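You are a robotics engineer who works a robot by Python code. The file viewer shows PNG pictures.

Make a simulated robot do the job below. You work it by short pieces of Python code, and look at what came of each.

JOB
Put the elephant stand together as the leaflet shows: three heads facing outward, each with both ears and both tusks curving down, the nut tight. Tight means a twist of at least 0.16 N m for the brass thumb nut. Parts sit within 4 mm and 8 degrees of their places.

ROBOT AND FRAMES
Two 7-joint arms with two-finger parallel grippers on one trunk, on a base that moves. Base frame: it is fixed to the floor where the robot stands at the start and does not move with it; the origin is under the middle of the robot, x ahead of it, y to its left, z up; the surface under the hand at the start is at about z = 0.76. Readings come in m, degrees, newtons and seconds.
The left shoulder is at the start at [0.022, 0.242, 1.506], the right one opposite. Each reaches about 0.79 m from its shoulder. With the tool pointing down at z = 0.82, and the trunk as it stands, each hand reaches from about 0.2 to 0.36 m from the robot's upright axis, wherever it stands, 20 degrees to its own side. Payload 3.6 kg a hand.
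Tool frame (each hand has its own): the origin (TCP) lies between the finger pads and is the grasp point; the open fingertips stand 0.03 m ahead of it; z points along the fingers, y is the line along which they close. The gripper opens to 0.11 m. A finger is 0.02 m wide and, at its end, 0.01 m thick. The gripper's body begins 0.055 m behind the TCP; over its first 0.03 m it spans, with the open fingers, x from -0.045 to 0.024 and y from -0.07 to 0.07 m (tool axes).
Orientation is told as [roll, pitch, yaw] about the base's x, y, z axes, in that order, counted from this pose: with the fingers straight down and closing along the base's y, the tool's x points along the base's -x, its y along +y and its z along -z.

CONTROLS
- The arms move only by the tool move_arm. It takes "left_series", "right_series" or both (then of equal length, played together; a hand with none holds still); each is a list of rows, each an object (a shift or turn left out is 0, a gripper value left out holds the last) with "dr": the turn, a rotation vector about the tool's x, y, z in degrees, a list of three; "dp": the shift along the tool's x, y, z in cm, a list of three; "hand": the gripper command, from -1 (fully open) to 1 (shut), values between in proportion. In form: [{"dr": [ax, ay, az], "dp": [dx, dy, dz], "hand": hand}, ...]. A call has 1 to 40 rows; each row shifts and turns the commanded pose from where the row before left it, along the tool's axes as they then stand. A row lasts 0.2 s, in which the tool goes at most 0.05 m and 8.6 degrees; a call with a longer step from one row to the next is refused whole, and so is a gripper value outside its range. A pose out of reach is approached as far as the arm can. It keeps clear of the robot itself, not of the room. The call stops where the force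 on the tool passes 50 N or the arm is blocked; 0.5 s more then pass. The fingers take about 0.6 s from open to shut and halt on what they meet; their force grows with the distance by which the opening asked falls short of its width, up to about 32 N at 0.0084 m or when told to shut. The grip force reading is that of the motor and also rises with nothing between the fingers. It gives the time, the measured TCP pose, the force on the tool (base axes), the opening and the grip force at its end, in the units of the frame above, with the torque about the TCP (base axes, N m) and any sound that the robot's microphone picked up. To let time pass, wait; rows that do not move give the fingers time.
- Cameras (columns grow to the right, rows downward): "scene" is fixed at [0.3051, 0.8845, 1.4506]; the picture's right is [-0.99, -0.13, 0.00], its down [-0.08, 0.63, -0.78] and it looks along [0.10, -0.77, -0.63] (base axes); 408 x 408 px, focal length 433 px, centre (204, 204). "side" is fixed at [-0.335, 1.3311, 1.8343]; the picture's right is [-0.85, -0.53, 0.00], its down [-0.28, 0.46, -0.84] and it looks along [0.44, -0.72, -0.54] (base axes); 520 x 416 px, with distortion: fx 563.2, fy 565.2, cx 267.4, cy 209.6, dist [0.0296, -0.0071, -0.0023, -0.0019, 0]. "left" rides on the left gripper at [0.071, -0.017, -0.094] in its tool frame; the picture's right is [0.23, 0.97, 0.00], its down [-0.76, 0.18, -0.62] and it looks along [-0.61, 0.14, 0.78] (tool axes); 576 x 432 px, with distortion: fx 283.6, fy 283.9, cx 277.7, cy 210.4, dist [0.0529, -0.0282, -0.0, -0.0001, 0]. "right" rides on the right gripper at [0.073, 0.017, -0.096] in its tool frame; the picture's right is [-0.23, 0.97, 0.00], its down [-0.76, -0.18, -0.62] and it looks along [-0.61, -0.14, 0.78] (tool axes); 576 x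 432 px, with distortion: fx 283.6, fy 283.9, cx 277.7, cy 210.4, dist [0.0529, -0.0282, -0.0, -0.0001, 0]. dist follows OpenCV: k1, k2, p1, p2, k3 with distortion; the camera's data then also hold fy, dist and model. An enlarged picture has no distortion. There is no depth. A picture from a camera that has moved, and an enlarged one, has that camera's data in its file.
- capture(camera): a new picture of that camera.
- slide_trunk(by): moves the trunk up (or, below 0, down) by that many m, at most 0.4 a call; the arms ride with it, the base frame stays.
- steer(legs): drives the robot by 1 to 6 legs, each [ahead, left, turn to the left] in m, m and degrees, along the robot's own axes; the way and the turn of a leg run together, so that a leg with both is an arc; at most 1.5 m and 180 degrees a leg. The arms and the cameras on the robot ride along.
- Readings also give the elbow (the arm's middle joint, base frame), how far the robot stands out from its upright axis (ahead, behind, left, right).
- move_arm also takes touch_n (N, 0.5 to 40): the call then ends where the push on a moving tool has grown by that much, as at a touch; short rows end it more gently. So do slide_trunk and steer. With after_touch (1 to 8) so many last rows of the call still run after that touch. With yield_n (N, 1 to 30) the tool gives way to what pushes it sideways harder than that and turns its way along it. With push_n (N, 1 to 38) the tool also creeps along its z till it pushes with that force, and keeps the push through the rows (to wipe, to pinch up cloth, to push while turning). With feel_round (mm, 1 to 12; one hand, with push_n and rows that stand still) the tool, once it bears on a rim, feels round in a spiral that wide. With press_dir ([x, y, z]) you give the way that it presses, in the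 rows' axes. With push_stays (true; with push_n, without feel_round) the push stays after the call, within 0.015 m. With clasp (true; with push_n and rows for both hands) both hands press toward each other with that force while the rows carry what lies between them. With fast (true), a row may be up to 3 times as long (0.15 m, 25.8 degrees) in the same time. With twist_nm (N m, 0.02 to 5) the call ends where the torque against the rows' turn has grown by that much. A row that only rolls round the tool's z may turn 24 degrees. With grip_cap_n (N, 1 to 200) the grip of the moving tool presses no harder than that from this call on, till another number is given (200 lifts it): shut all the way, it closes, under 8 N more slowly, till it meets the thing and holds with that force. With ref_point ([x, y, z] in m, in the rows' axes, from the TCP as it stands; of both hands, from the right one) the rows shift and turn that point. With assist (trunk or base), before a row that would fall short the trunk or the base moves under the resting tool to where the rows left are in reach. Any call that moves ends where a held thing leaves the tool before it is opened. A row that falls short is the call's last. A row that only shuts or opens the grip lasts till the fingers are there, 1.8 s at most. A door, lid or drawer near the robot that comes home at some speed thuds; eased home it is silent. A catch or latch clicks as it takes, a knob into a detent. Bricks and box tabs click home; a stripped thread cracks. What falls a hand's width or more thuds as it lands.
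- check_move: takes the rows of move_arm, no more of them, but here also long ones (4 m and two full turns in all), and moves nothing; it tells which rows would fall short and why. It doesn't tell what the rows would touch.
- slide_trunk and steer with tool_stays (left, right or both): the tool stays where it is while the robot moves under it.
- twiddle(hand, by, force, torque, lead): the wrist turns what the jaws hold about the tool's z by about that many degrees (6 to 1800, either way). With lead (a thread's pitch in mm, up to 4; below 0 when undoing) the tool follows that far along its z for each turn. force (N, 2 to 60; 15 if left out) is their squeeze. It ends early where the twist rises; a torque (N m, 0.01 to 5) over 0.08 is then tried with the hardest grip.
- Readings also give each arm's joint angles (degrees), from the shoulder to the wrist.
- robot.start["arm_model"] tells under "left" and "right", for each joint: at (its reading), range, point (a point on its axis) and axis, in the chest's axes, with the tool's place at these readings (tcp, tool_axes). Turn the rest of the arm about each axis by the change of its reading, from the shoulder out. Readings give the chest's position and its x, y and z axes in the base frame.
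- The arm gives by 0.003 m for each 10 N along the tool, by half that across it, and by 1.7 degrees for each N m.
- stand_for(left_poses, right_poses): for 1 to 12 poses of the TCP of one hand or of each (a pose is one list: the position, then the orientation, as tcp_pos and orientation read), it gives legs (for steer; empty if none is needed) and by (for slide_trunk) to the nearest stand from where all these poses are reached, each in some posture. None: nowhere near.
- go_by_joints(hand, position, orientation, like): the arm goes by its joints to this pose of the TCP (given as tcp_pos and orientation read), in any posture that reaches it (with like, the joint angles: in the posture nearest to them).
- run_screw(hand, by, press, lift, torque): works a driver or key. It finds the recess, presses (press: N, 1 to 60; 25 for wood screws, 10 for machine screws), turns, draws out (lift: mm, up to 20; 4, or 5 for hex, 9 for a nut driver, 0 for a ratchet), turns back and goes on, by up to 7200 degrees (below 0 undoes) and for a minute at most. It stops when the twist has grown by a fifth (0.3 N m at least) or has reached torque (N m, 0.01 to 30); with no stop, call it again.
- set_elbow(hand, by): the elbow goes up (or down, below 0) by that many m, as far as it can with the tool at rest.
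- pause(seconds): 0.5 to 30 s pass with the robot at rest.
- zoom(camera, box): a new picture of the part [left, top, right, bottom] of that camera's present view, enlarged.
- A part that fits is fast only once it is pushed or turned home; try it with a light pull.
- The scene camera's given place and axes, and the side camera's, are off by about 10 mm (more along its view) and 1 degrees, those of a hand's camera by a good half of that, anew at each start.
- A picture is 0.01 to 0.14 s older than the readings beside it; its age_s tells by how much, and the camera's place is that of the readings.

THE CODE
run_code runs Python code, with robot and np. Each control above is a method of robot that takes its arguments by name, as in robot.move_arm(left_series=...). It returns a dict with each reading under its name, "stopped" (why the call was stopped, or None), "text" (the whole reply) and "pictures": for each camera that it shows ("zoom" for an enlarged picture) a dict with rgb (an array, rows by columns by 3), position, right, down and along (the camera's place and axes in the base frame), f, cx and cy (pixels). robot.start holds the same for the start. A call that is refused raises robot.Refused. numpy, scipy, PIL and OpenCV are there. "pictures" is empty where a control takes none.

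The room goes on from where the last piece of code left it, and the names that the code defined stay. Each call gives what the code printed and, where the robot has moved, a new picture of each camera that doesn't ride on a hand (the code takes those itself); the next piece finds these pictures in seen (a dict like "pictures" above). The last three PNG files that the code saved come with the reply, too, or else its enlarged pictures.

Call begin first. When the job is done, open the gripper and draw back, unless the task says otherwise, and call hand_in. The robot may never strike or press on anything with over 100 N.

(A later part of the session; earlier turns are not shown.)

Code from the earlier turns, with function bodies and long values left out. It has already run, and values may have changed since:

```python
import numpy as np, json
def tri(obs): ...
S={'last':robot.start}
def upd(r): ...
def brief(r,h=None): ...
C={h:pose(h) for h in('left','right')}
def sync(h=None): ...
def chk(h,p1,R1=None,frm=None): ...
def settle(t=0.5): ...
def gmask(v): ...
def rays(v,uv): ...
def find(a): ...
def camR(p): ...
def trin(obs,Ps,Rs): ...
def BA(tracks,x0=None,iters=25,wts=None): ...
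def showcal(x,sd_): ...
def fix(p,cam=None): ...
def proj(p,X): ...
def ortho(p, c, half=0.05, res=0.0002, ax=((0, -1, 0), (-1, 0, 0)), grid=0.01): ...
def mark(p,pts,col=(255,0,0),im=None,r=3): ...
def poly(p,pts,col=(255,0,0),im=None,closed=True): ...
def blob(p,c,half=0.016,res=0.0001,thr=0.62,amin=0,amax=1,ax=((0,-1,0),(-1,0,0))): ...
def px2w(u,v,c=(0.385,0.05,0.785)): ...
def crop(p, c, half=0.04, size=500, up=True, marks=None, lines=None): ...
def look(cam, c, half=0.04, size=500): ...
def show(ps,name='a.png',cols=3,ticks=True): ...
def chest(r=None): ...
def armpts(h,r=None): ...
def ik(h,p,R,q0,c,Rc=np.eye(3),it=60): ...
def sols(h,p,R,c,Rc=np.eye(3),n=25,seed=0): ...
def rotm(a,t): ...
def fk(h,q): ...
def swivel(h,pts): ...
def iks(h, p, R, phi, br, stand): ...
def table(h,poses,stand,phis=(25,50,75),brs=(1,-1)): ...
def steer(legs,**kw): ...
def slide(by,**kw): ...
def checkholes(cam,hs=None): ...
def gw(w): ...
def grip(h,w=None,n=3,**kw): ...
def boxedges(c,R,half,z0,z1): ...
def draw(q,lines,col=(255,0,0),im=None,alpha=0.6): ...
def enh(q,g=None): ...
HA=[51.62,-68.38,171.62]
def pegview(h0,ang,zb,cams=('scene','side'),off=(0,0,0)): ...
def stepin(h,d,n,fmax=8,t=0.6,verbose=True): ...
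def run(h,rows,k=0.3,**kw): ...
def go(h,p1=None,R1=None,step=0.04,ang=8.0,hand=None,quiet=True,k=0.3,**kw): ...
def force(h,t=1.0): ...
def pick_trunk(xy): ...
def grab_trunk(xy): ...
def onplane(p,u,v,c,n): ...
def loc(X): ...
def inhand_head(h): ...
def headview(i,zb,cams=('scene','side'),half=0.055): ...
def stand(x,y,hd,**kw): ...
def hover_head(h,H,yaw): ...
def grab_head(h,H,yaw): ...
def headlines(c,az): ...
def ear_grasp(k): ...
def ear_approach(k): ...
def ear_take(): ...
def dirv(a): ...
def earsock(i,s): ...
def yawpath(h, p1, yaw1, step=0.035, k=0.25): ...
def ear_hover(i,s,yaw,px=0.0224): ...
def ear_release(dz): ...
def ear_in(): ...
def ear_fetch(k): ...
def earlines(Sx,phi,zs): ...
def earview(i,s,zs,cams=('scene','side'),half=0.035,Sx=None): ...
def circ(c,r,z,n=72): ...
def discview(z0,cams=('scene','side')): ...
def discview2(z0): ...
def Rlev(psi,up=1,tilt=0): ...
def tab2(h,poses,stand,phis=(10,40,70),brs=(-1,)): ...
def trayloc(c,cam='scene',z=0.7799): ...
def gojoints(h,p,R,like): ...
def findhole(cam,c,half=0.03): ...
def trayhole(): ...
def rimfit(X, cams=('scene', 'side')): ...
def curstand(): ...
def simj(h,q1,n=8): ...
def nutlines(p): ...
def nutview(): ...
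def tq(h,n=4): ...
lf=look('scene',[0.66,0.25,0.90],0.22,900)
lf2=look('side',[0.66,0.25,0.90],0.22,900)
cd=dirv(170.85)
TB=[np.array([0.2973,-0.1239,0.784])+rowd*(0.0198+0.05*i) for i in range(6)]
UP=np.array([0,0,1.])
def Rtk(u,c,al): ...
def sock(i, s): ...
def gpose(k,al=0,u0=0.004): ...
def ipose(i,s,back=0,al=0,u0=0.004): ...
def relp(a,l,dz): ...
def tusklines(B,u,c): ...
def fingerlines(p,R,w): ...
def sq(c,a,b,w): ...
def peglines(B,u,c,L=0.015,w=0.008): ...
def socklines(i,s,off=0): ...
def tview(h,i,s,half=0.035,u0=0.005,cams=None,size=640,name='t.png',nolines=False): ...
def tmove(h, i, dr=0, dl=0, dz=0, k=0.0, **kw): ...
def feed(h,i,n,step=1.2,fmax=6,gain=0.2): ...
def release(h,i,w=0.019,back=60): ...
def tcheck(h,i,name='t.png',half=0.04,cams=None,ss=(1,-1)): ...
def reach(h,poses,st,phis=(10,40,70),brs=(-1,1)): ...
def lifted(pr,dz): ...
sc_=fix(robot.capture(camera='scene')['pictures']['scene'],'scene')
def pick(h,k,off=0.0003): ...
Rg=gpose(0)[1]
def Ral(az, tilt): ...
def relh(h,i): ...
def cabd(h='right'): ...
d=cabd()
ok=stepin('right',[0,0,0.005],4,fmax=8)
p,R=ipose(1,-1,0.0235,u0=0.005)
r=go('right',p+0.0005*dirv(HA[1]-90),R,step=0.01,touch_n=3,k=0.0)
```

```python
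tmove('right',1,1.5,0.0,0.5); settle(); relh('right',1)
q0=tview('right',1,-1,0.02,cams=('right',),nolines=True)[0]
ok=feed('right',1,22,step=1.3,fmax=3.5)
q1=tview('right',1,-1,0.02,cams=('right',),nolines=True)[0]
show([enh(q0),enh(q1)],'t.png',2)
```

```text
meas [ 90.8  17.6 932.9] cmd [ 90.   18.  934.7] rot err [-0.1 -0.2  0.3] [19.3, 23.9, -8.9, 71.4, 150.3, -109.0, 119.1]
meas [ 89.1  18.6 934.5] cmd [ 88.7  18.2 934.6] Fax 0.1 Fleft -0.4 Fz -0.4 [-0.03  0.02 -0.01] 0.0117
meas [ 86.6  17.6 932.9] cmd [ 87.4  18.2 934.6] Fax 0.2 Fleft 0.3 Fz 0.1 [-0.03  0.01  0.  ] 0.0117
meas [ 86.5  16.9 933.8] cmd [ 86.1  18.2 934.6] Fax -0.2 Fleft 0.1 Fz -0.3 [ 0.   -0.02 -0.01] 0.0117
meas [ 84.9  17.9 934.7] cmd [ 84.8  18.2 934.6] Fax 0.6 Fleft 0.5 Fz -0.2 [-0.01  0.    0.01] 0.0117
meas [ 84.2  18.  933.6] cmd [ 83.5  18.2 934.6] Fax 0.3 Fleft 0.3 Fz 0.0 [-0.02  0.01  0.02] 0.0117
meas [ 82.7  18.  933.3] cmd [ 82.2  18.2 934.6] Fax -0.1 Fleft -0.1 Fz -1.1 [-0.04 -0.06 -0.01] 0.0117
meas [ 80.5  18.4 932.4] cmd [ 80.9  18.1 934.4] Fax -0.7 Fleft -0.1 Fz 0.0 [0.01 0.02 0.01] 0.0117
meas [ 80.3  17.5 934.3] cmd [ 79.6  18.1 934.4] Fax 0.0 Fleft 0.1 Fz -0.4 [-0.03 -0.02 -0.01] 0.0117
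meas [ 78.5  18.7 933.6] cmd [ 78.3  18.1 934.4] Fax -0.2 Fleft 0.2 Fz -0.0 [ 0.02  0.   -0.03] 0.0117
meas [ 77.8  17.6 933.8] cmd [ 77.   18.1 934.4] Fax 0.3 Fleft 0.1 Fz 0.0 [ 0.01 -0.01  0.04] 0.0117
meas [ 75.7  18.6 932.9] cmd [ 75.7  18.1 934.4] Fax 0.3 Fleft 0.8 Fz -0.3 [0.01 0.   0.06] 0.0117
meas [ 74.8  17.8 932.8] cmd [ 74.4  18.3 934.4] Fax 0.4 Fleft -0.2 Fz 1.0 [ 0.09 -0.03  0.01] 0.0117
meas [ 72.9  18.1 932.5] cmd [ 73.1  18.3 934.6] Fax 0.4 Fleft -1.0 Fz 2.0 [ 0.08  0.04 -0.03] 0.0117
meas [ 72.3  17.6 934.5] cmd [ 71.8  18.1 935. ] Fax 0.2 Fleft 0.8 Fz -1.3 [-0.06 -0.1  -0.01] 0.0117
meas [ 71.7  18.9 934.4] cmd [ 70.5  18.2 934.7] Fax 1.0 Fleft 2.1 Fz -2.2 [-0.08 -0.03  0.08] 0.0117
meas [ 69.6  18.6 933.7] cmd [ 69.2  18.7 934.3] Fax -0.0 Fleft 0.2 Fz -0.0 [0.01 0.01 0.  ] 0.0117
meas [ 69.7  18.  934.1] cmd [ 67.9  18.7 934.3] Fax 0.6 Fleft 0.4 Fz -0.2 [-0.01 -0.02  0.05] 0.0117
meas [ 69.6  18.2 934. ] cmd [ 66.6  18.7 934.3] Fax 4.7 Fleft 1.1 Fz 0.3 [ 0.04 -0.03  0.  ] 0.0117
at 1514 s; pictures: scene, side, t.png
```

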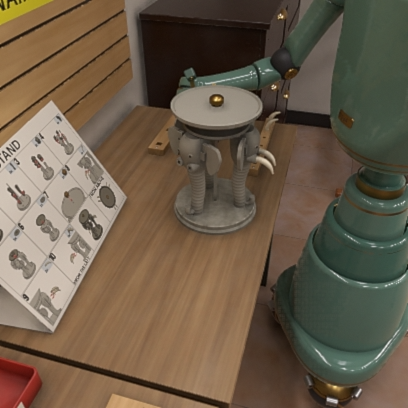

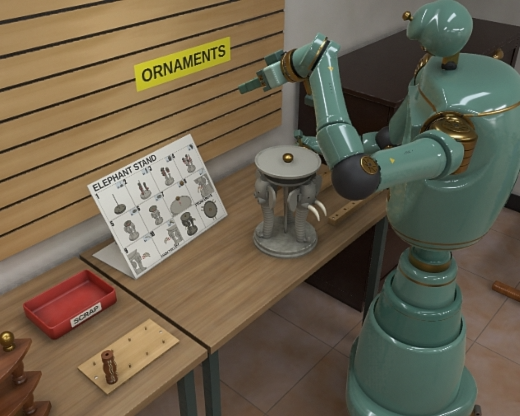

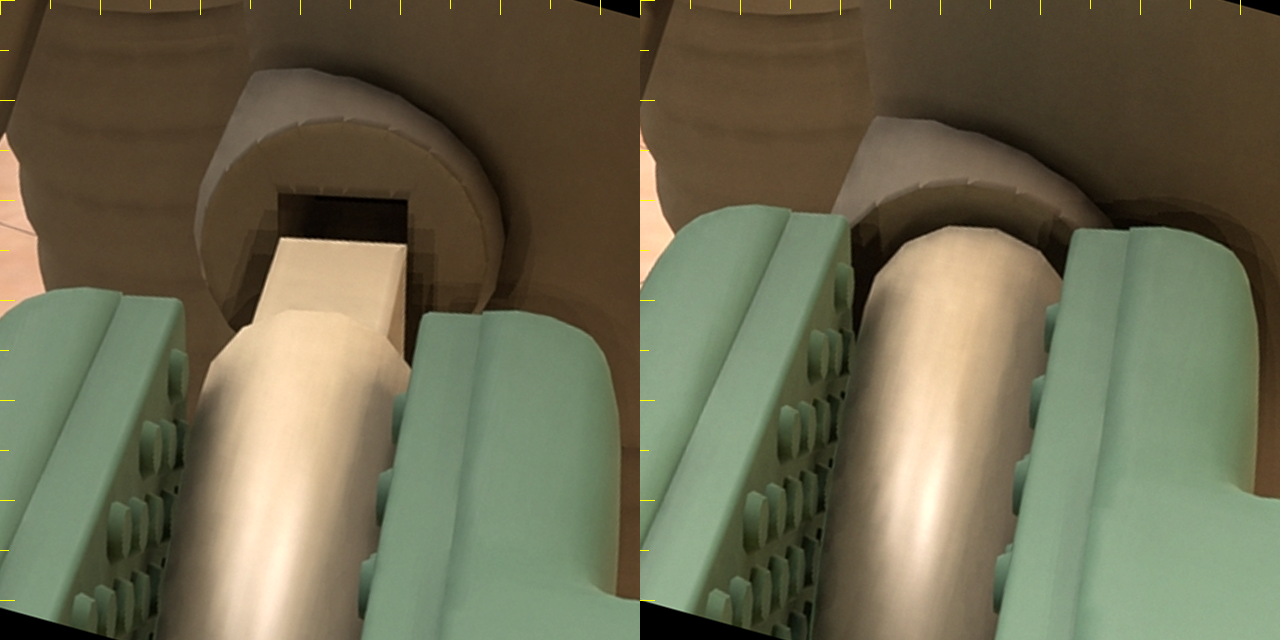

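```python
ok=feed('right',1,1,step=-1.0,fmax=6)
release('right',1,w=0.018,back=60)
q0=tcheck('right',1,half=0.04,cams=('right',))[0]
go('right',[0.445,-0.165,0.94],Ral(111.62,25)); cabd()
slide(0.06,tool_stays='right'); cabd()
go('right',[0.44,-0.17,0.94],Ral(111.62,55),hand=gw(0.06)); cabd(); settle()
q1=tcheck('right',1,half=0.04,cams=('right',))[0]
L=sum([tusklines(sock(1,s),dirv(HA[1]),-UP) for s in(1,-1)],[])
show([draw(enh(q0),L,alpha=0.3),draw(enh(q1),L,alpha=0.3)],'t.png',2); print(q1['position'])
```

```text
meas [ 69.6  18.3 933.8] cmd [ 67.6  18.8 934.4] Fax 2.8 Fleft -0.1 Fz 0.3 [-0.02  0.01  0.03] 0.0117
open 0.0176 [-0.07  0.1  -0.13]
right p [ 0.4435 -0.1485  0.9339] o [-68.0, 89.7, -136.6] F [-0.1, 0.7, 0.3] T [-0.03, -0.01, -0.01] w 0.0176 g 0.0 stop None
   err mm [ 1.7 -0.8 -0.5] deg 0.35
elbow [0.2404, -0.4406, 1.0197] to cabinet 0.118 [18.6, 36.2, -9.9, 86.0, 134.9, -104.9, 129.6]
chest [-0.0242, -0.0942, 1.3251] [-0.438, 0.325] None
elbow [0.2357, -0.4119, 1.0702] to cabinet 0.148 [19.6, 30.0, -10.9, 71.0, 131.0, -107.0, 119.2]
elbow [0.2443, -0.4416, 1.0888] to cabinet 0.122 [20.3, 36.8, -20.2, 92.2, 105.4, -102.8, 140.0]
[ 0.4545 -0.1636  1.0552]
at 1526 s; pictures: scene, side, t.png
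```

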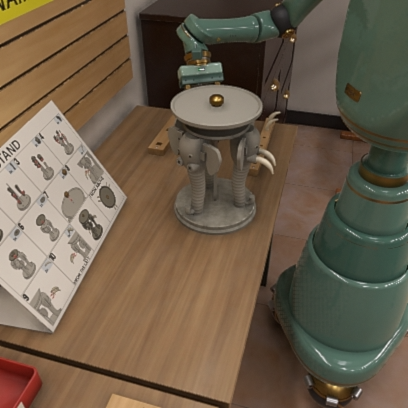

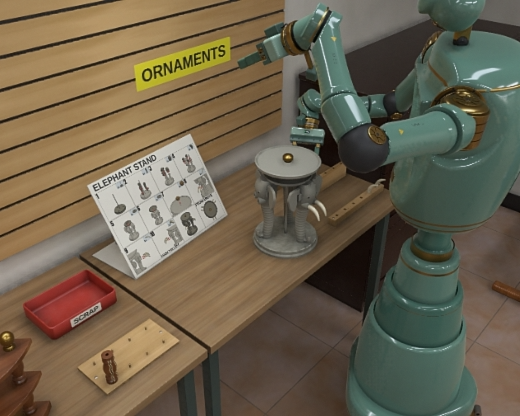

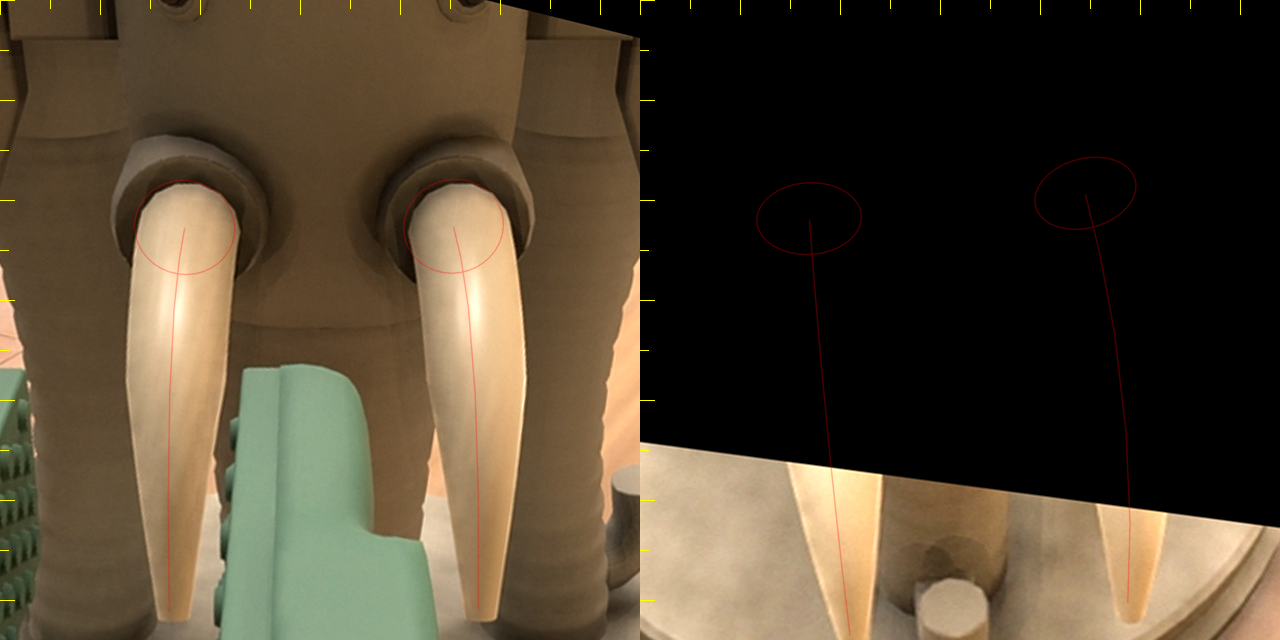

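```python
for st in[(-0.19,-0.30,-15,1.28),(-0.17,-0.28,-25,1.28)]:
    tab2('left',[gpose(4),gpose(5),lifted(gpose(5),0.1)],st,phis=(20,45,70))
for st in[(0.03,0.25,-30,1.25),(0.03,0.28,-40,1.25),(0.02,0.22,-35,1.25)]:
    tab2('left',[(np.array([0.47,0.27,0.94]),Ral(231.6,60)),ipose(0,1,0),ipose(0,1,0.06),ipose(0,-1,0),ipose(0,-1,0.06)],st,phis=(10,30,50))
```

```text
stand (-0.19, -0.3, -15, 1.28)
[0.26, -0.34, 0.82] -1  | [30, 0, -36, 68, 54, -113, -104] e[0.06, -0.13, 1.02] | [40, 9, -58, 68, 70, -104, -96] e[0.11, -0.1, 1.05] | [52, 14, -81, 68, 83, -90, -92] e[0.15, -0.09, 1.1]
[0.25, -0.39, 0.82] -1  | [35, -6, -40, 58, 52, -109, -103] e[0.07, -0.17, 1.04] | [44, 2, -61, 58, 69, -101, -96] e[0.11, -0.15, 1.06] | [55, 5, -84, 58, 84, -88, -92] e[0.14, -0.14, 1.1]
[0.25, -0.39, 0.92] -1  | [37, -4, -38, 75, 72, -137, -83] e[0.08, -0.17, 1.05] | [48, 6, -58, 75, 85, -123, -78] e[0.13, -0.13, 1.08] | [62, 11, -80, 75, 95, -105, -78] e[0.17, -0.11, 1.14]
stand (-0.17, -0.28, -25, 1.28)
[0.26, -0.34, 0.82] -1  | [22, 7, -31, 81, 57, -120, -94] e[0.09, -0.11, 1.0] | [33, 18, -53, 81, 71, -109, -85] e[0.15, -0.08, 1.03] | [48, 25, -78, 81, 81, -93, -80] e[0.2, -0.07, 1.09]
[0.25, -0.39, 0.82] -1  | [27, 2, -36, 73, 56, -116, -92] e[0.1, -0.15, 1.01] | [38, 11, -58, 73, 71, -106, -83] e[0.15, -0.12, 1.04] | [51, 16, -82, 73, 82, -91, -79] e[0.2, -0.12, 1.09]
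[0.25, -0.39, 0.92] -1  | [31, 2, -34, 88, 79, -147, -68] e[0.12, -0.15, 1.02] | [43, 14, -55, 88, 89, -129, -65] e[0.18, -0.11, 1.07] | [59, 21, -78, 88, 95, -108, -66] e[0.23, -0.1, 1.13]
stand (0.03, 0.25, -30, 1.25)
[0.47, 0.27, 0.94] -1  | none | [15, 27, -5, 108, 122, -145, 168] e[0.33, 0.52, 0.99] | [20, 43, -20, 108, 116, -118, 155] e[0.36, 0.57, 1.04]
[0.46, 0.15, 0.93] -1  | [21, 9, 1, 67, 144, -129, 134] e[0.31, 0.42, 0.97] | [23, 19, -17, 67, 150, -112, 121] e[0.34, 0.46, 0.99] | [28, 29, -36, 67, 161, -99, 109] e[0.37, 0.49, 1.01]
[0.49, 0.2, 0.93] -1  | [25, 12, 7, 59, 152, -143, 141] e[0.34, 0.43, 0.99] | [25, 22, -11, 59, 157, -125, 126] e[0.36, 0.47, 1.0] | [29, 30, -31, 59, 166, -112, 114] e[0.38, 0.5, 1.02] X
[0.48, 0.13, 0.93] -1  | [29, 9, -2, 54, 142, -128, 129] e[0.35, 0.4, 1.0] | [31, 17, -20, 54, 152, -114, 118] e[0.37, 0.43, 1.01] | [36, 25, -40, 54, 164, -103, 108] e[0.39, 0.45, 1.03] X
[0.52, 0.18, 0.93] -1  | [34, 12, 3, 44, 149, -141, 133] e[0.37, 0.41, 1.02] | [35, 20, -16, 44, 158, -127, 122] e[0.39, 0.44, 1.02] | [39, 26, -36, 44, 170, -117, 112] e[0.4, 0.45, 1.04] X
stand (0.03, 0.28, -40, 1.25)
[0.47, 0.27, 0.94] -1  | none | [6, 28, 5, 115, 121, -145, 171] e[0.34, 0.53, 0.98] X | [6, 45, -6, 115, 114, -116, 159] e[0.38, 0.58, 1.03]
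[0.46, 0.15, 0.93] -1  | [14, 10, 9, 75, 141, -124, 134] e[0.32, 0.43, 0.96] | [13, 22, -7, 75, 147, -106, 121] e[0.35, 0.48, 0.97] | [17, 34, -25, 75, 157, -92, 108] e[0.39, 0.51, 1.0]
[0.49, 0.2, 0.93] -1  | [16, 14, 16, 69, 151, -139, 142] e[0.34, 0.44, 0.97] | [15, 24, 0, 69, 154, -120, 126] e[0.36, 0.49, 0.98] | [16, 35, -18, 69, 162, -105, 113] e[0.39, 0.52, 1.01] X
[0.48, 0.13, 0.93] -1  | [21, 11, 7, 65, 141, -123, 130] e[0.35, 0.41, 0.98] | [21, 22, -10, 65, 148, -108, 119] e[0.38, 0.45, 0.99] | [25, 31, -29, 65, 160, -95, 107] e[0.41, 0.48, 1.01]
[0.52, 0.18, 0.93] -1  | [24, 15, 13, 58, 148, -137, 136] e[0.37, 0.42, 0.99] | [23, 24, -5, 58, 155, -121, 123] e[0.39, 0.46, 1.0] | [26, 33, -23, 58, 165, -108, 111] e[0.41, 0.49, 1.02] X
stand (0.02, 0.22, -35, 1.25)
[0.47, 0.27, 0.94] -1  | none | [7, 29, 8, 112, 130, -153, 171] e[0.32, 0.5, 0.98] X | [6, 45, -3, 112, 120, -122, 154] e[0.34, 0.56, 1.03]
[0.46, 0.15, 0.93] -1  | [15, 12, 11, 73, 150, -137, 142] e[0.3, 0.4, 0.96] | [15, 23, -5, 73, 153, -118, 126] e[0.33, 0.44, 0.98] | [18, 34, -23, 73, 161, -103, 112] e[0.36, 0.48, 1.01]
[0.49, 0.2, 0.93] -1  | [19, 15, 17, 64, 162, -154, 152] e[0.33, 0.41, 0.98] X | [18, 25, 0, 64, 161, -132, 132] e[0.35, 0.45, 0.99] | [19, 35, -18, 64, 168, -117, 117] e[0.37, 0.48, 1.01] X
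[0.48, 0.13, 0.93] -1  | [23, 12, 8, 62, 148, -135, 137] e[0.34, 0.38, 0.98] | [23, 22, -9, 62, 153, -118, 123] e[0.36, 0.42, 0.99] | [26, 32, -28, 62, 164, -105, 111] e[0.38, 0.45, 1.02] X
[0.52, 0.18, 0.93] -1  | [27, 17, 13, 52, 157, -151, 144] e[0.36, 0.39, 1.0] | [27, 25, -5, 52, 161, -133, 129] e[0.38, 0.42, 1.01] X | [29, 33, -24, 52, 170, -120, 116] e[0.4, 0.45, 1.03] X
at 1526 s; pictures: none, as the robot has not moved
```

```python
r=upd(robot.set_elbow(hand='right',by=0.12)); sync('right'); cabd()
go('right',[0.41,-0.22,0.98],[0,0,-50]); cabd()
slide(0.16); cabd()
S['yaw_right']=-50
yawpath('right',[0.42,-0.22,1.22],21); cabd()
hd=S['last']['robot x, y, heading'][2]
pp=relp(0.48,-0.22,0.10); t=chk('right',pp,[0,-60,hd+20]); print(pp,t)
if t.startswith('every'): r=go('right',pp,[0,-60,hd+20]); cabd()
brief(S['last']); print(S['last']['left_joint angles'],S['last']['stands out'])
```

```text
elbow [0.313, -0.484, 1.2018] to cabinet 0.169 [51.8, 56.7, -75.0, 92.1, 118.4, -63.6, 126.9]
elbow [0.3261, -0.4905, 1.2415] to cabinet 0.204 [65.6, 59.8, -86.2, 114.6, 96.8, -92.8, 155.9]
chest [-0.0395, -0.0991, 1.483] [-0.598, 0.165] None
elbow [0.3157, -0.4859, 1.3971] to cabinet 0.355 [62.3, 57.8, -83.9, 110.9, 98.1, -94.3, 154.2]
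elbow [0.3225, -0.4919, 1.4223] to cabinet 0.378 [69.3, 60.0, -77.8, 115.2, 112.3, -107.9, 89.2]
[ 0.4854 -0.1285  1.5831] every row is in reach
elbow [0.3407, -0.4722, 1.5083] to cabinet 0.467 [92.1, 55.2, -50.7, 118.0, 99.1, -95.9, 69.3]
left p [0.3545 0.2602 1.5791] o [-0.4, -60.1, -2.8] F [-0.2, 0.9, 0.9] T [0.02, -0.03, 0.02] w 0.05 g 0.0 stop None
right p [ 0.4831 -0.1304  1.5863] o [0.1, -60.2, 41.4] F [-0.6, -0.3, 0.9] T [0.01, 0.01, -0.02] w 0.0603 g 0.0 stop None
[95.6, 51.6, -58.4, 112.9, 96.5, -87.0, 63.0] [0.544, 0.327, 0.546, 0.561]
at 1536 s; pictures: scene, side
```

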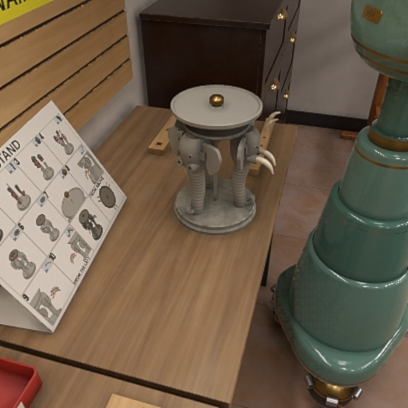

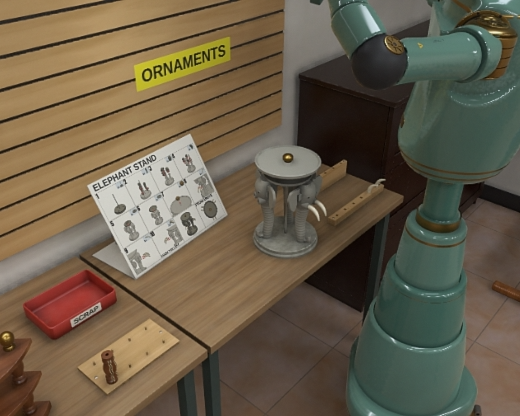

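```python
stand(-0.19,-0.12,-15); stand(-0.19,-0.30,-15)
brief(S['last'])
t=chk('left',[0.27,-0.32,1.20],[0,0,-40]); print(t)
if t.startswith('every'):
    go('left',[0.27,-0.32,1.20],[0,0,-40],hand=gw(0.032)); S['yaw_left']=-40
    r=yawpath('left',[0.265,-0.34,1.13],170.85-360); print(r['left_joint angles'],r['left_elbow'])
```

```text
stand [-0.1892, -0.1263, -14.5] [-0.185, -0.1238, 1.4828] None
stand [-0.1882, -0.3034, -15.0] [-0.1877, -0.3003, 1.4843] None
left p [ 0.3438 -0.2492  1.579 ] o [-0.5, -60.1, -39.6] F [1.1, 0.6, -0.6] T [-0.03, 0.01, 0.0] w 0.05 g 0.0 stop None
right p [ 0.2123 -0.636   1.5858] o [0.2, -60.3, 4.5] F [-0.7, -0.2, 0.3] T [0.01, 0.0, 0.02] w 0.0603 g 0.1 stop None
every row is in reach
[61.4, 19.9, -78.5, 83.9, 96.9, -106.6, -78.4] [0.1716, -0.0661, 1.3424]
at 1550 s; pictures: scene, side
```

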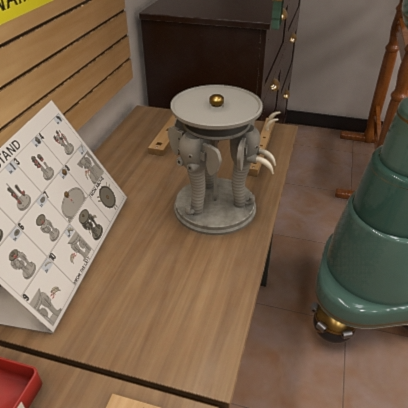

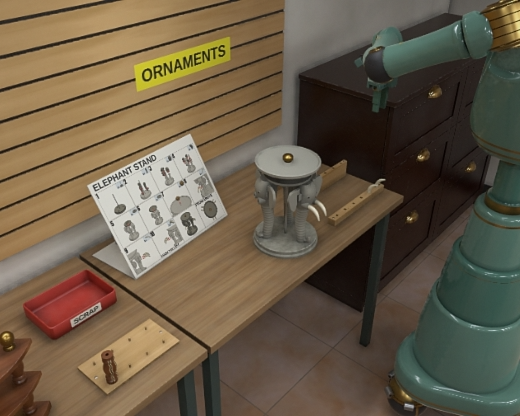

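```python
slide(-0.2); brief(S['last']); print(S['last']['left_elbow'],S['last']['right_elbow'])
pick('left',4,off=0.0012); print(S['last']['left_elbow'])
```

```text
chest [-0.1645, -0.3061, 1.2846] [-0.397, 0.366] None
left p [ 0.2653 -0.3395  0.931 ] o [0.1, 0.0, 170.9] F [-0.2, -0.8, -0.2] T [0.0, 0.01, 0.02] w 0.0319 g 0.0 stop None
right p [ 0.2115 -0.6374  1.3854] o [0.3, -60.3, 4.4] F [0.3, 0.0, 0.6] T [-0.01, -0.02, 0.01] w 0.0603 g 0.0 stop None
[0.2014, -0.0577, 1.1487] [-0.1023, -0.8392, 1.3163]
err [ 1.7566 -0.6879 -0.8   ] None [55.8, 17.0, -83.3, 75.2, 82.4, -90.9, -86.6]
[0.172, -0.0807, 1.0937]
at 1557 s; pictures: scene, side, t.png
```

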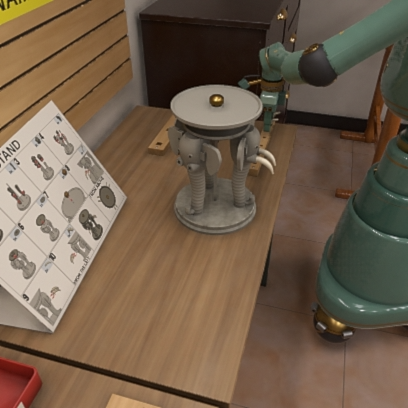

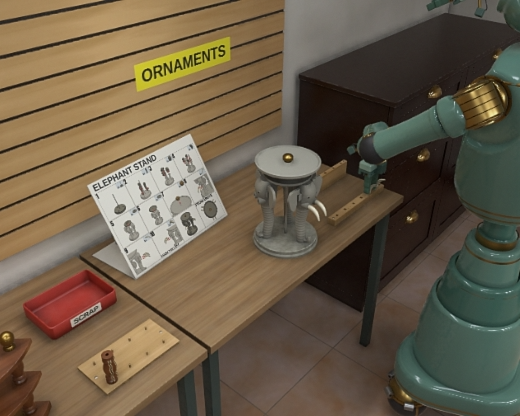

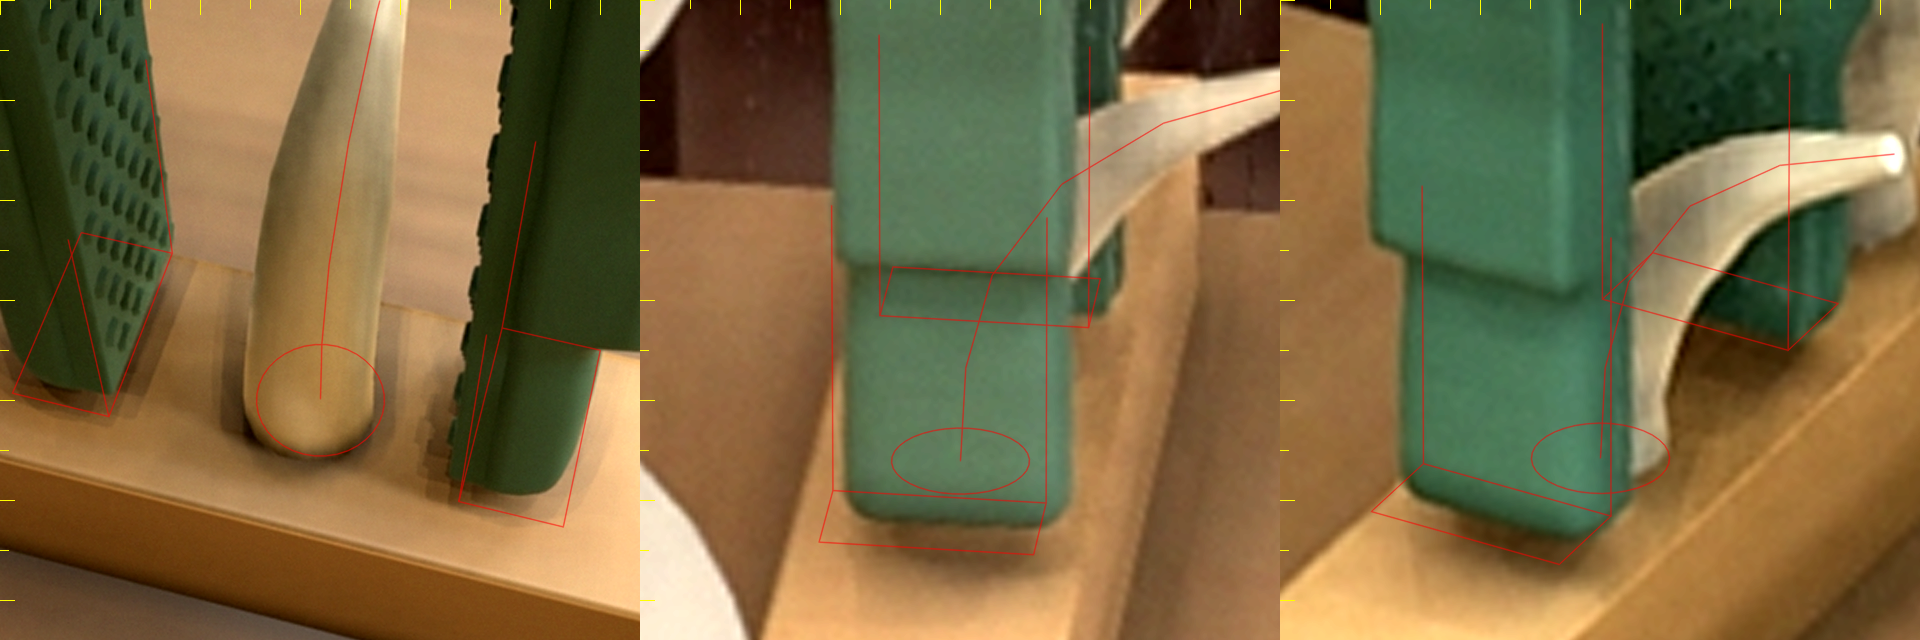

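```python
go('left',C['left'][0]-0.0021*cd+[0,0,-0.0006],k=0.0)
r=grip('left',None); brief(r,'left'); print(tq('left',2))
p,R=gpose(4,u0=0.005)
qs=[look(cam,TB[4]+[0,0,0.015],0.03,640) for cam in('left','scene','side')]
show([draw(enh(q),tusklines(TB[4],UP,cd)+fingerlines(p,R,0.0118+0.002)) for q in qs],'t.png',3)
ok=stepin('left',[0,0,0.005],4,fmax=8); assert ok
r=go('left',C['left'][0]+[0,0,0.06],step=0.015)
go('left',[0.27,-0.32,0.99],Rg)
slide(0.2); S['yaw_left']=170.85-360
r=yawpath('left',[0.27,-0.31,1.20],0); brief(r,'left'); print(r['left_joint angles'],r['left_elbow'])
```

```text
left p [ 0.2631 -0.3428  0.819 ] o [-0.2, -0.2, 171.0] F [0.1, 1.2, 0.7] T [0.06, 0.03, 0.01] w 0.0117 g 32.4 stop None
(array([0.56, 1.76, 1.21]), array([ 0.05 , -0.01 ,  0.015]))
[ 263.2 -343.7  823.8] cmd [ 264.1 -342.5  823.5] F [-0.13  1.04 -0.18] T [0.02 0.02 0.01] 0.0117 []
[ 263.4 -341.9  830.2] cmd [ 264.1 -342.5  828.5] F [ 0.19 -0.18 -0.54] T [-0.02  0.   -0.01] 0.0117 []
[ 263.9 -343.9  833.5] cmd [ 264.1 -342.5  833.5] F [-0.44  0.1  -0.16] T [-0.01  0.   -0.02] 0.0117 []
[ 263.4 -341.   838.3] cmd [ 264.1 -342.5  838.5] F [-0.15 -0.19 -0.09] T [ 0.05 -0.03 -0.03] 0.0117 []
chest [-0.1877, -0.3005, 1.4834] [-0.597, 0.166] None
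left p [ 0.2686 -0.3098  1.2005] o [0.0, 0.0, -0.1] F [-0.3, 0.1, 0.0] T [0.01, -0.01, -0.03] w 0.0117 g 32.1 stop None
[91.1, 26.1, -107.7, 93.8, 114.6, -86.2, 107.9] [0.205, -0.0406, 1.4786]
at 1575 s; pictures: scene, side, t.png
```

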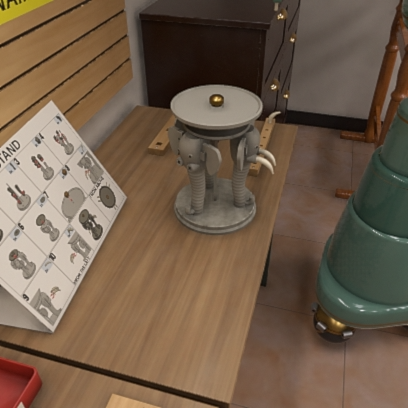

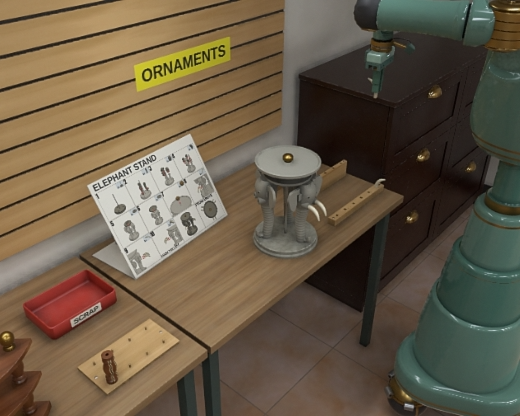

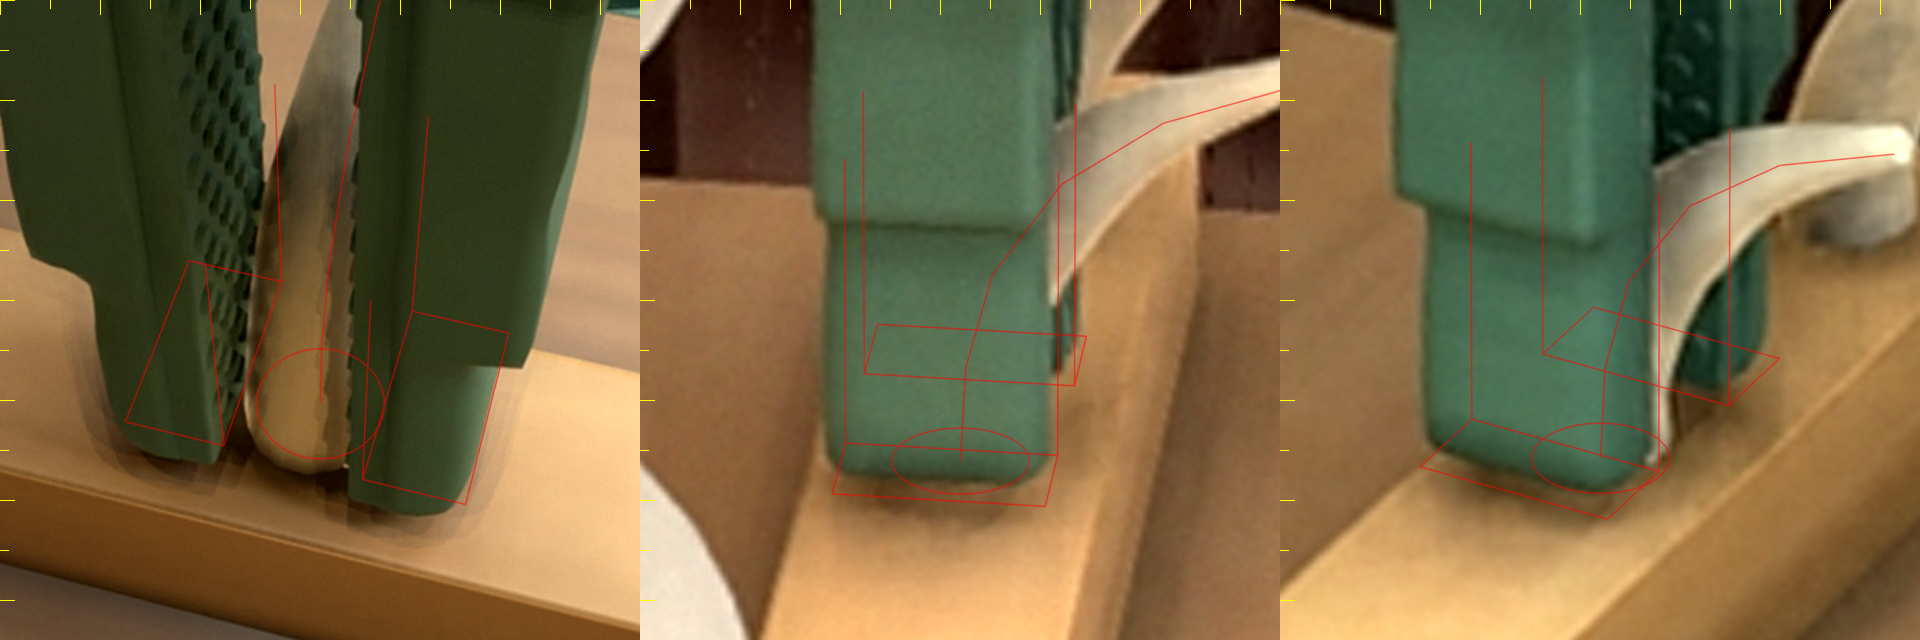

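```python
stand(-0.12,0.15,-15); stand(0.03,0.28,-38); brief(S['last'])
midB=([0.48,0.25,0.94],Ral(231.62,50))
r=go('left',[0.48,0.27,1.18],[0,0,30]); print(r['left_joint angles'],r['left_elbow'])
slide(-0.2); brief(S['last']); print(S['last']['left_joint angles'],S['last']['left_elbow'],S['last']['right_elbow'])
print(chk('left',*ipose(0,-1,-0.002,u0=0.005),frm=[midB,([0.51,0.21,0.94],Ral(231.62,25)),ipose(0,-1,0.05,u0=0.005)]))
```

```text
stand [-0.1244, 0.1544, -14.7] [-0.119, 0.1515, 1.4835] None
stand [0.032, 0.2811, -37.9] [0.0356, 0.2809, 1.4834] None
left p [0.4536 0.0953 1.2002] o [-0.1, 0.1, -22.7] F [0.1, 1.0, 0.3] T [-0.03, 0.04, 0.01] w 0.0117 g 31.9 stop None
right p [ 0.2738 -0.1852  1.5861] o [0.1, -60.2, -18.1] F [0.2, -0.4, -0.1] T [-0.03, -0.01, -0.03] w 0.0603 g 0.0 stop None
[95.5, 56.9, -118.7, 118.6, 102.8, -79.3, 152.9] [0.4992, 0.5367, 1.4871]
chest [0.0532, 0.2652, 1.2858] [-0.397, 0.366] None
left p [0.4784 0.2704 0.9806] o [-0.2, 0.1, 29.7] F [0.4, -0.7, -0.5] T [-0.04, -0.01, 0.01] w 0.0115 g 32.4 stop None
right p [ 0.2723 -0.1857  1.3855] o [0.2, -60.3, -18.2] F [-0.5, 0.4, 0.1] T [0.0, 0.01, -0.02] w 0.0603 g 0.1 stop None
[86.5, 62.0, -104.2, 124.0, 101.0, -88.9, 158.1] [0.5096, 0.5477, 1.2521] [-0.0965, -0.2496, 1.3218]
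every row is in reach
at 1587 s; pictures: scene, side
```

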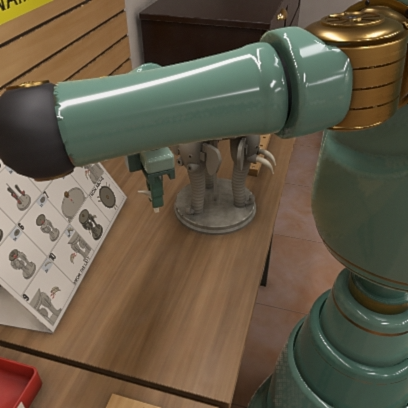

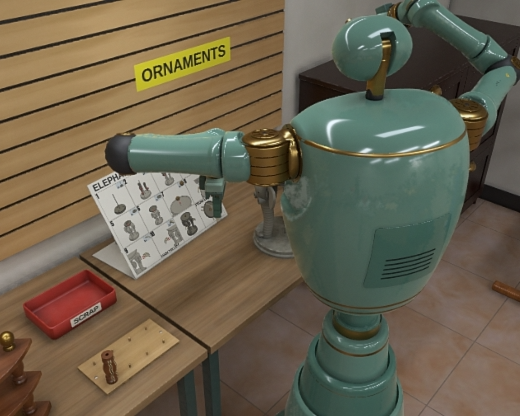

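```python
TR,e1=tri([(sc_,52,101),(lf2,594,1)]); BR,e2=tri([(lf,681,450),(lf2,778,523)]); BL,e3=tri([(sc_,53,332),(lf2,180,862)])
print(TR,e1,BR,e2,BL,e3)
nL=np.cross(BL-BR,TR-BR); nL/=np.linalg.norm(nL); nL*=-np.sign(nL[0]); print(nL)
for al in(0,15):
  for s in(1,-1):
    for back in(0,0.045,0.06):
        p,R=ipose(0,s,back,al,u0=0.005)
        for phi in (20,):
            o=iks('left',p,R,phi,-1,curstand())
            if o: print(al,s,back,o[0].round(0),'dist to leaflet of joints 4..7',((o[1][3:]-BR)@nL).round(3),o[1][5].round(3))
p,R,pts=armpts('left'); print(pts,p)
```

```text
[0.7707 0.0168 1.0236] [0.0008 0.0008] [0.6199 0.0314 0.7681] [0.0001 0.0001] [0.6522 0.4472 0.7647] [0.0003 0.0003]
[-0.8573  0.0708  0.5099]
0 1 0 [  17.   15.   -3.   64.  143. -116.  120.] dist to leaflet of joints 4..7 [0.393 0.303 0.142 0.169] [0.575 0.301 0.934]
0 1 0.045 [  19.   17.    3.   59.  148. -126.  124.] dist to leaflet of joints 4..7 [0.385 0.292 0.121 0.147] [0.603 0.336 0.934]
0 1 0.06 [  19.   18.    4.   57.  150. -130.  126.] dist to leaflet of joints 4..7 [0.382 0.288 0.114 0.14 ] [0.612 0.348 0.934]
0 -1 0 [  25.   15.   -6.   52.  144. -117.  116.] dist to leaflet of joints 4..7 [0.375 0.284 0.117 0.144] [0.602 0.279 0.934]
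0 -1 0.045 [  28.   17.   -1.   46.  148. -127.  120.] dist to leaflet of joints 4..7 [0.367 0.273 0.096 0.122] [0.63  0.314 0.934]
0 -1 0.06 [  29.   18.   -0.   43.  149. -130.  120.] dist to leaflet of joints 4..7 [0.363 0.269 0.089 0.115] [0.64  0.326 0.934]
15 1 0 [  15.   16.   -2.   78.  128. -113.  130.] dist to leaflet of joints 4..7 [0.396 0.312 0.175 0.193] [0.57  0.295 0.991]
15 1 0.045 [  16.   18.    3.   74.  133. -122.  132.] dist to leaflet of joints 4..7 [0.39  0.302 0.154 0.172] [0.598 0.33  0.991]
15 1 0.06 [  16.   19.    5.   73.  135. -125.  133.] dist to leaflet of joints 4..7 [0.388 0.299 0.146 0.164] [0.607 0.342 0.991]
15 -1 0 [  22.   16.   -5.   68.  128. -112.  126.] dist to leaflet of joints 4..7 [0.379 0.294 0.15  0.168] [0.598 0.273 0.991]
15 -1 0.045 [  24.   18.   -0.   64.  133. -121.  128.] dist to leaflet of joints 4..7 [0.373 0.283 0.128 0.147] [0.626 0.308 0.991]
15 -1 0.06 [  24.   19.    1.   62.  134. -124.  128.] dist to leaflet of joints 4..7 [0.37  0.28  0.121 0.139] [0.635 0.32  0.991]
[[0.1752 0.3905 1.2846]
 [0.2169 0.4442 1.2846]
 [0.3019 0.4828 1.2787]
 [0.511  0.5477 1.2545]
 [0.52   0.4568 1.223 ]
 [0.4798 0.2721 1.1718]
 [0.4797 0.2719 1.1168]] [0.4796 0.2715 0.9818]
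at 1587 s; pictures: none, as the robot has not moved
```

```python
r=go('left',*midB); print(r['left_joint angles'],r['left_elbow'])
r=go('left',[0.50,0.20,0.94],Ral(231.62,25)); print(r['left_joint angles'],r['left_elbow'])
r=upd(robot.set_elbow(hand='left',by=1.03-r['left_elbow'][2])); sync('left'); print(r['left_joint angles'],r['left_elbow'])
slide(-0.03,tool_stays='left')
r=go('left',*ipose(0,-1,0.04,u0=0.005),step=0.02,ang=5); settle(); brief(S['last'],'left'); relh('left',0); print(S['last']['left_elbow'])
qs=tview('left',0,-1,0.035)
```

```text
[66.8, 69.4, -94.2, 106.5, 127.8, -52.1, 118.9] [0.4846, 0.5922, 1.2192]
[51.3, 58.9, -78.1, 85.2, 163.6, -64.0, 91.4] [0.4808, 0.5582, 1.1591]
[16.9, 32.9, -9.8, 84.7, 131.8, -105.3, 128.0] [0.386, 0.5188, 1.0299]
chest [0.0566, 0.2597, 1.2551] [-0.367, 0.396] None
left p [0.5109 0.1629 0.933 ] o [4.0, 89.7, 56.2] F [0.0, 0.2, -0.1] T [0.01, 0.01, -0.01] w 0.0114 g 31.5 stop None
meas [110.4  17.8 933. ] cmd [108.7  17.6 933.8] rot err [ 0.6 -0.3 -0. ] [23.1, 25.4, -9.5, 68.0, 152.8, -111.3, 120.1]
[0.393, 0.4707, 0.9918]
at 1595 s; pictures: scene, side, t.png
```

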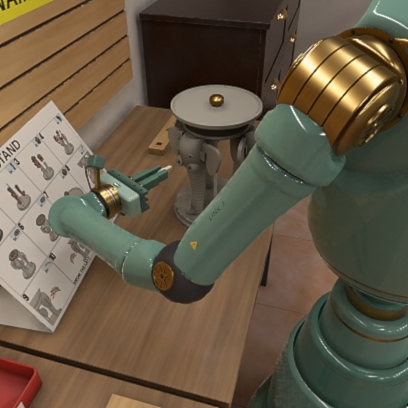

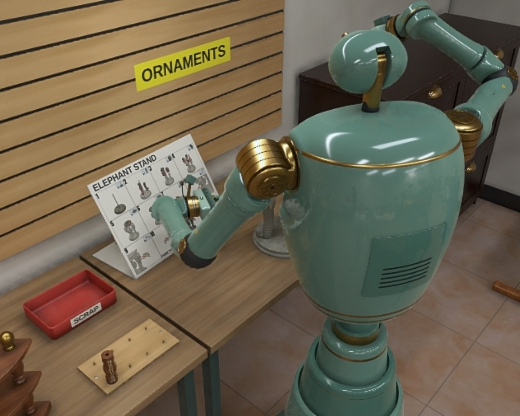

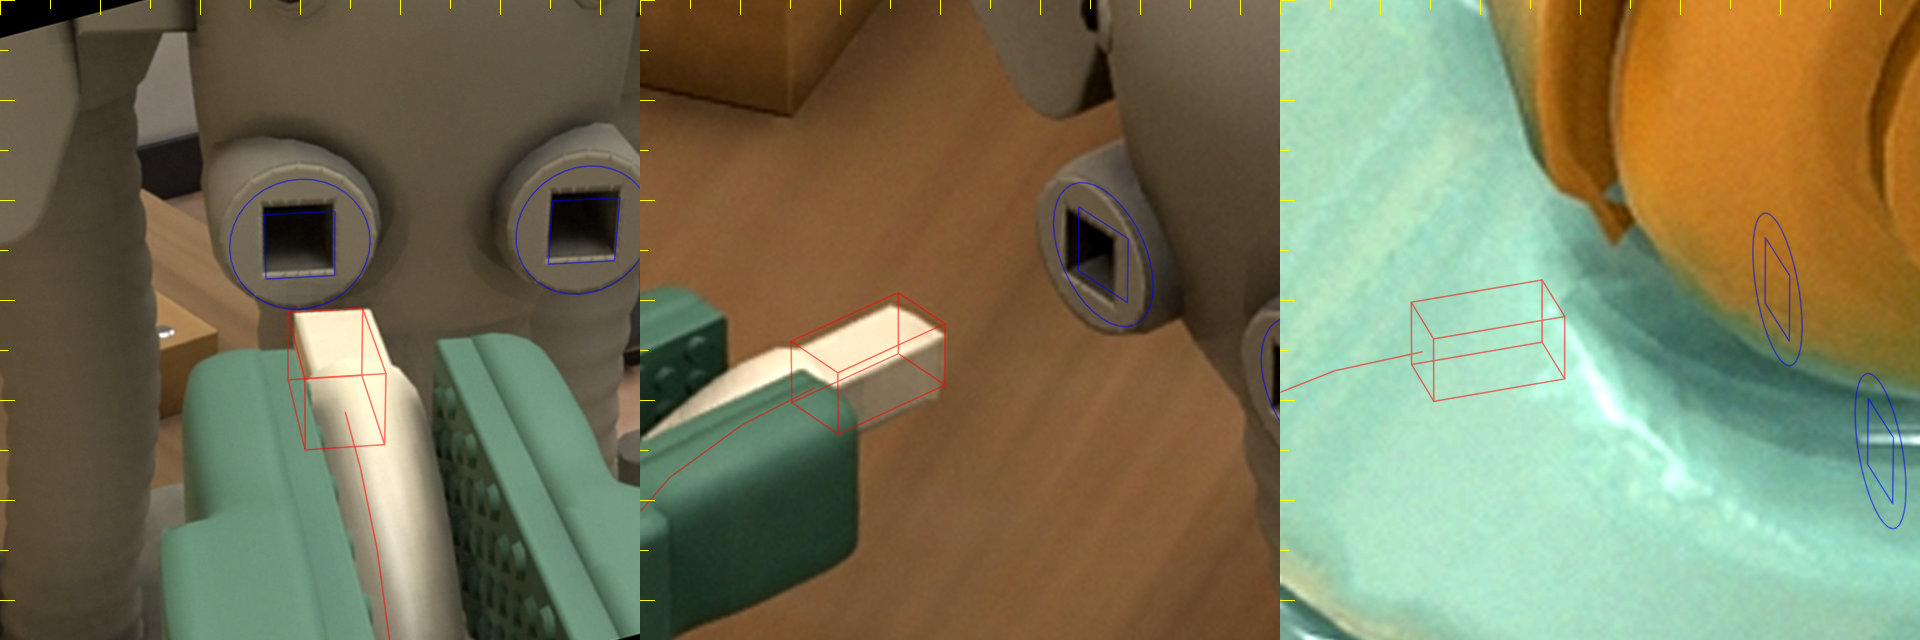

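```python
p,R=ipose(0,-1,0.023,u0=0.005)
r=go('left',p+0.0007*dirv(HA[0]-90)+0.0005*UP,R,step=0.01,touch_n=3,k=0.0); settle(); relh('left',0)
qs=tview('left',0,-1,0.02,cams=('left','scene'))
```

```text
meas [ 92.3  18.2 932.8] cmd [ 91.   18.2 934.7] rot err [ 0.1 -0.3 -0. ] [22.9, 23.1, -9.1, 69.5, 150.1, -110.3, 120.9]
at 1597 s; pictures: scene, side, t.png
```

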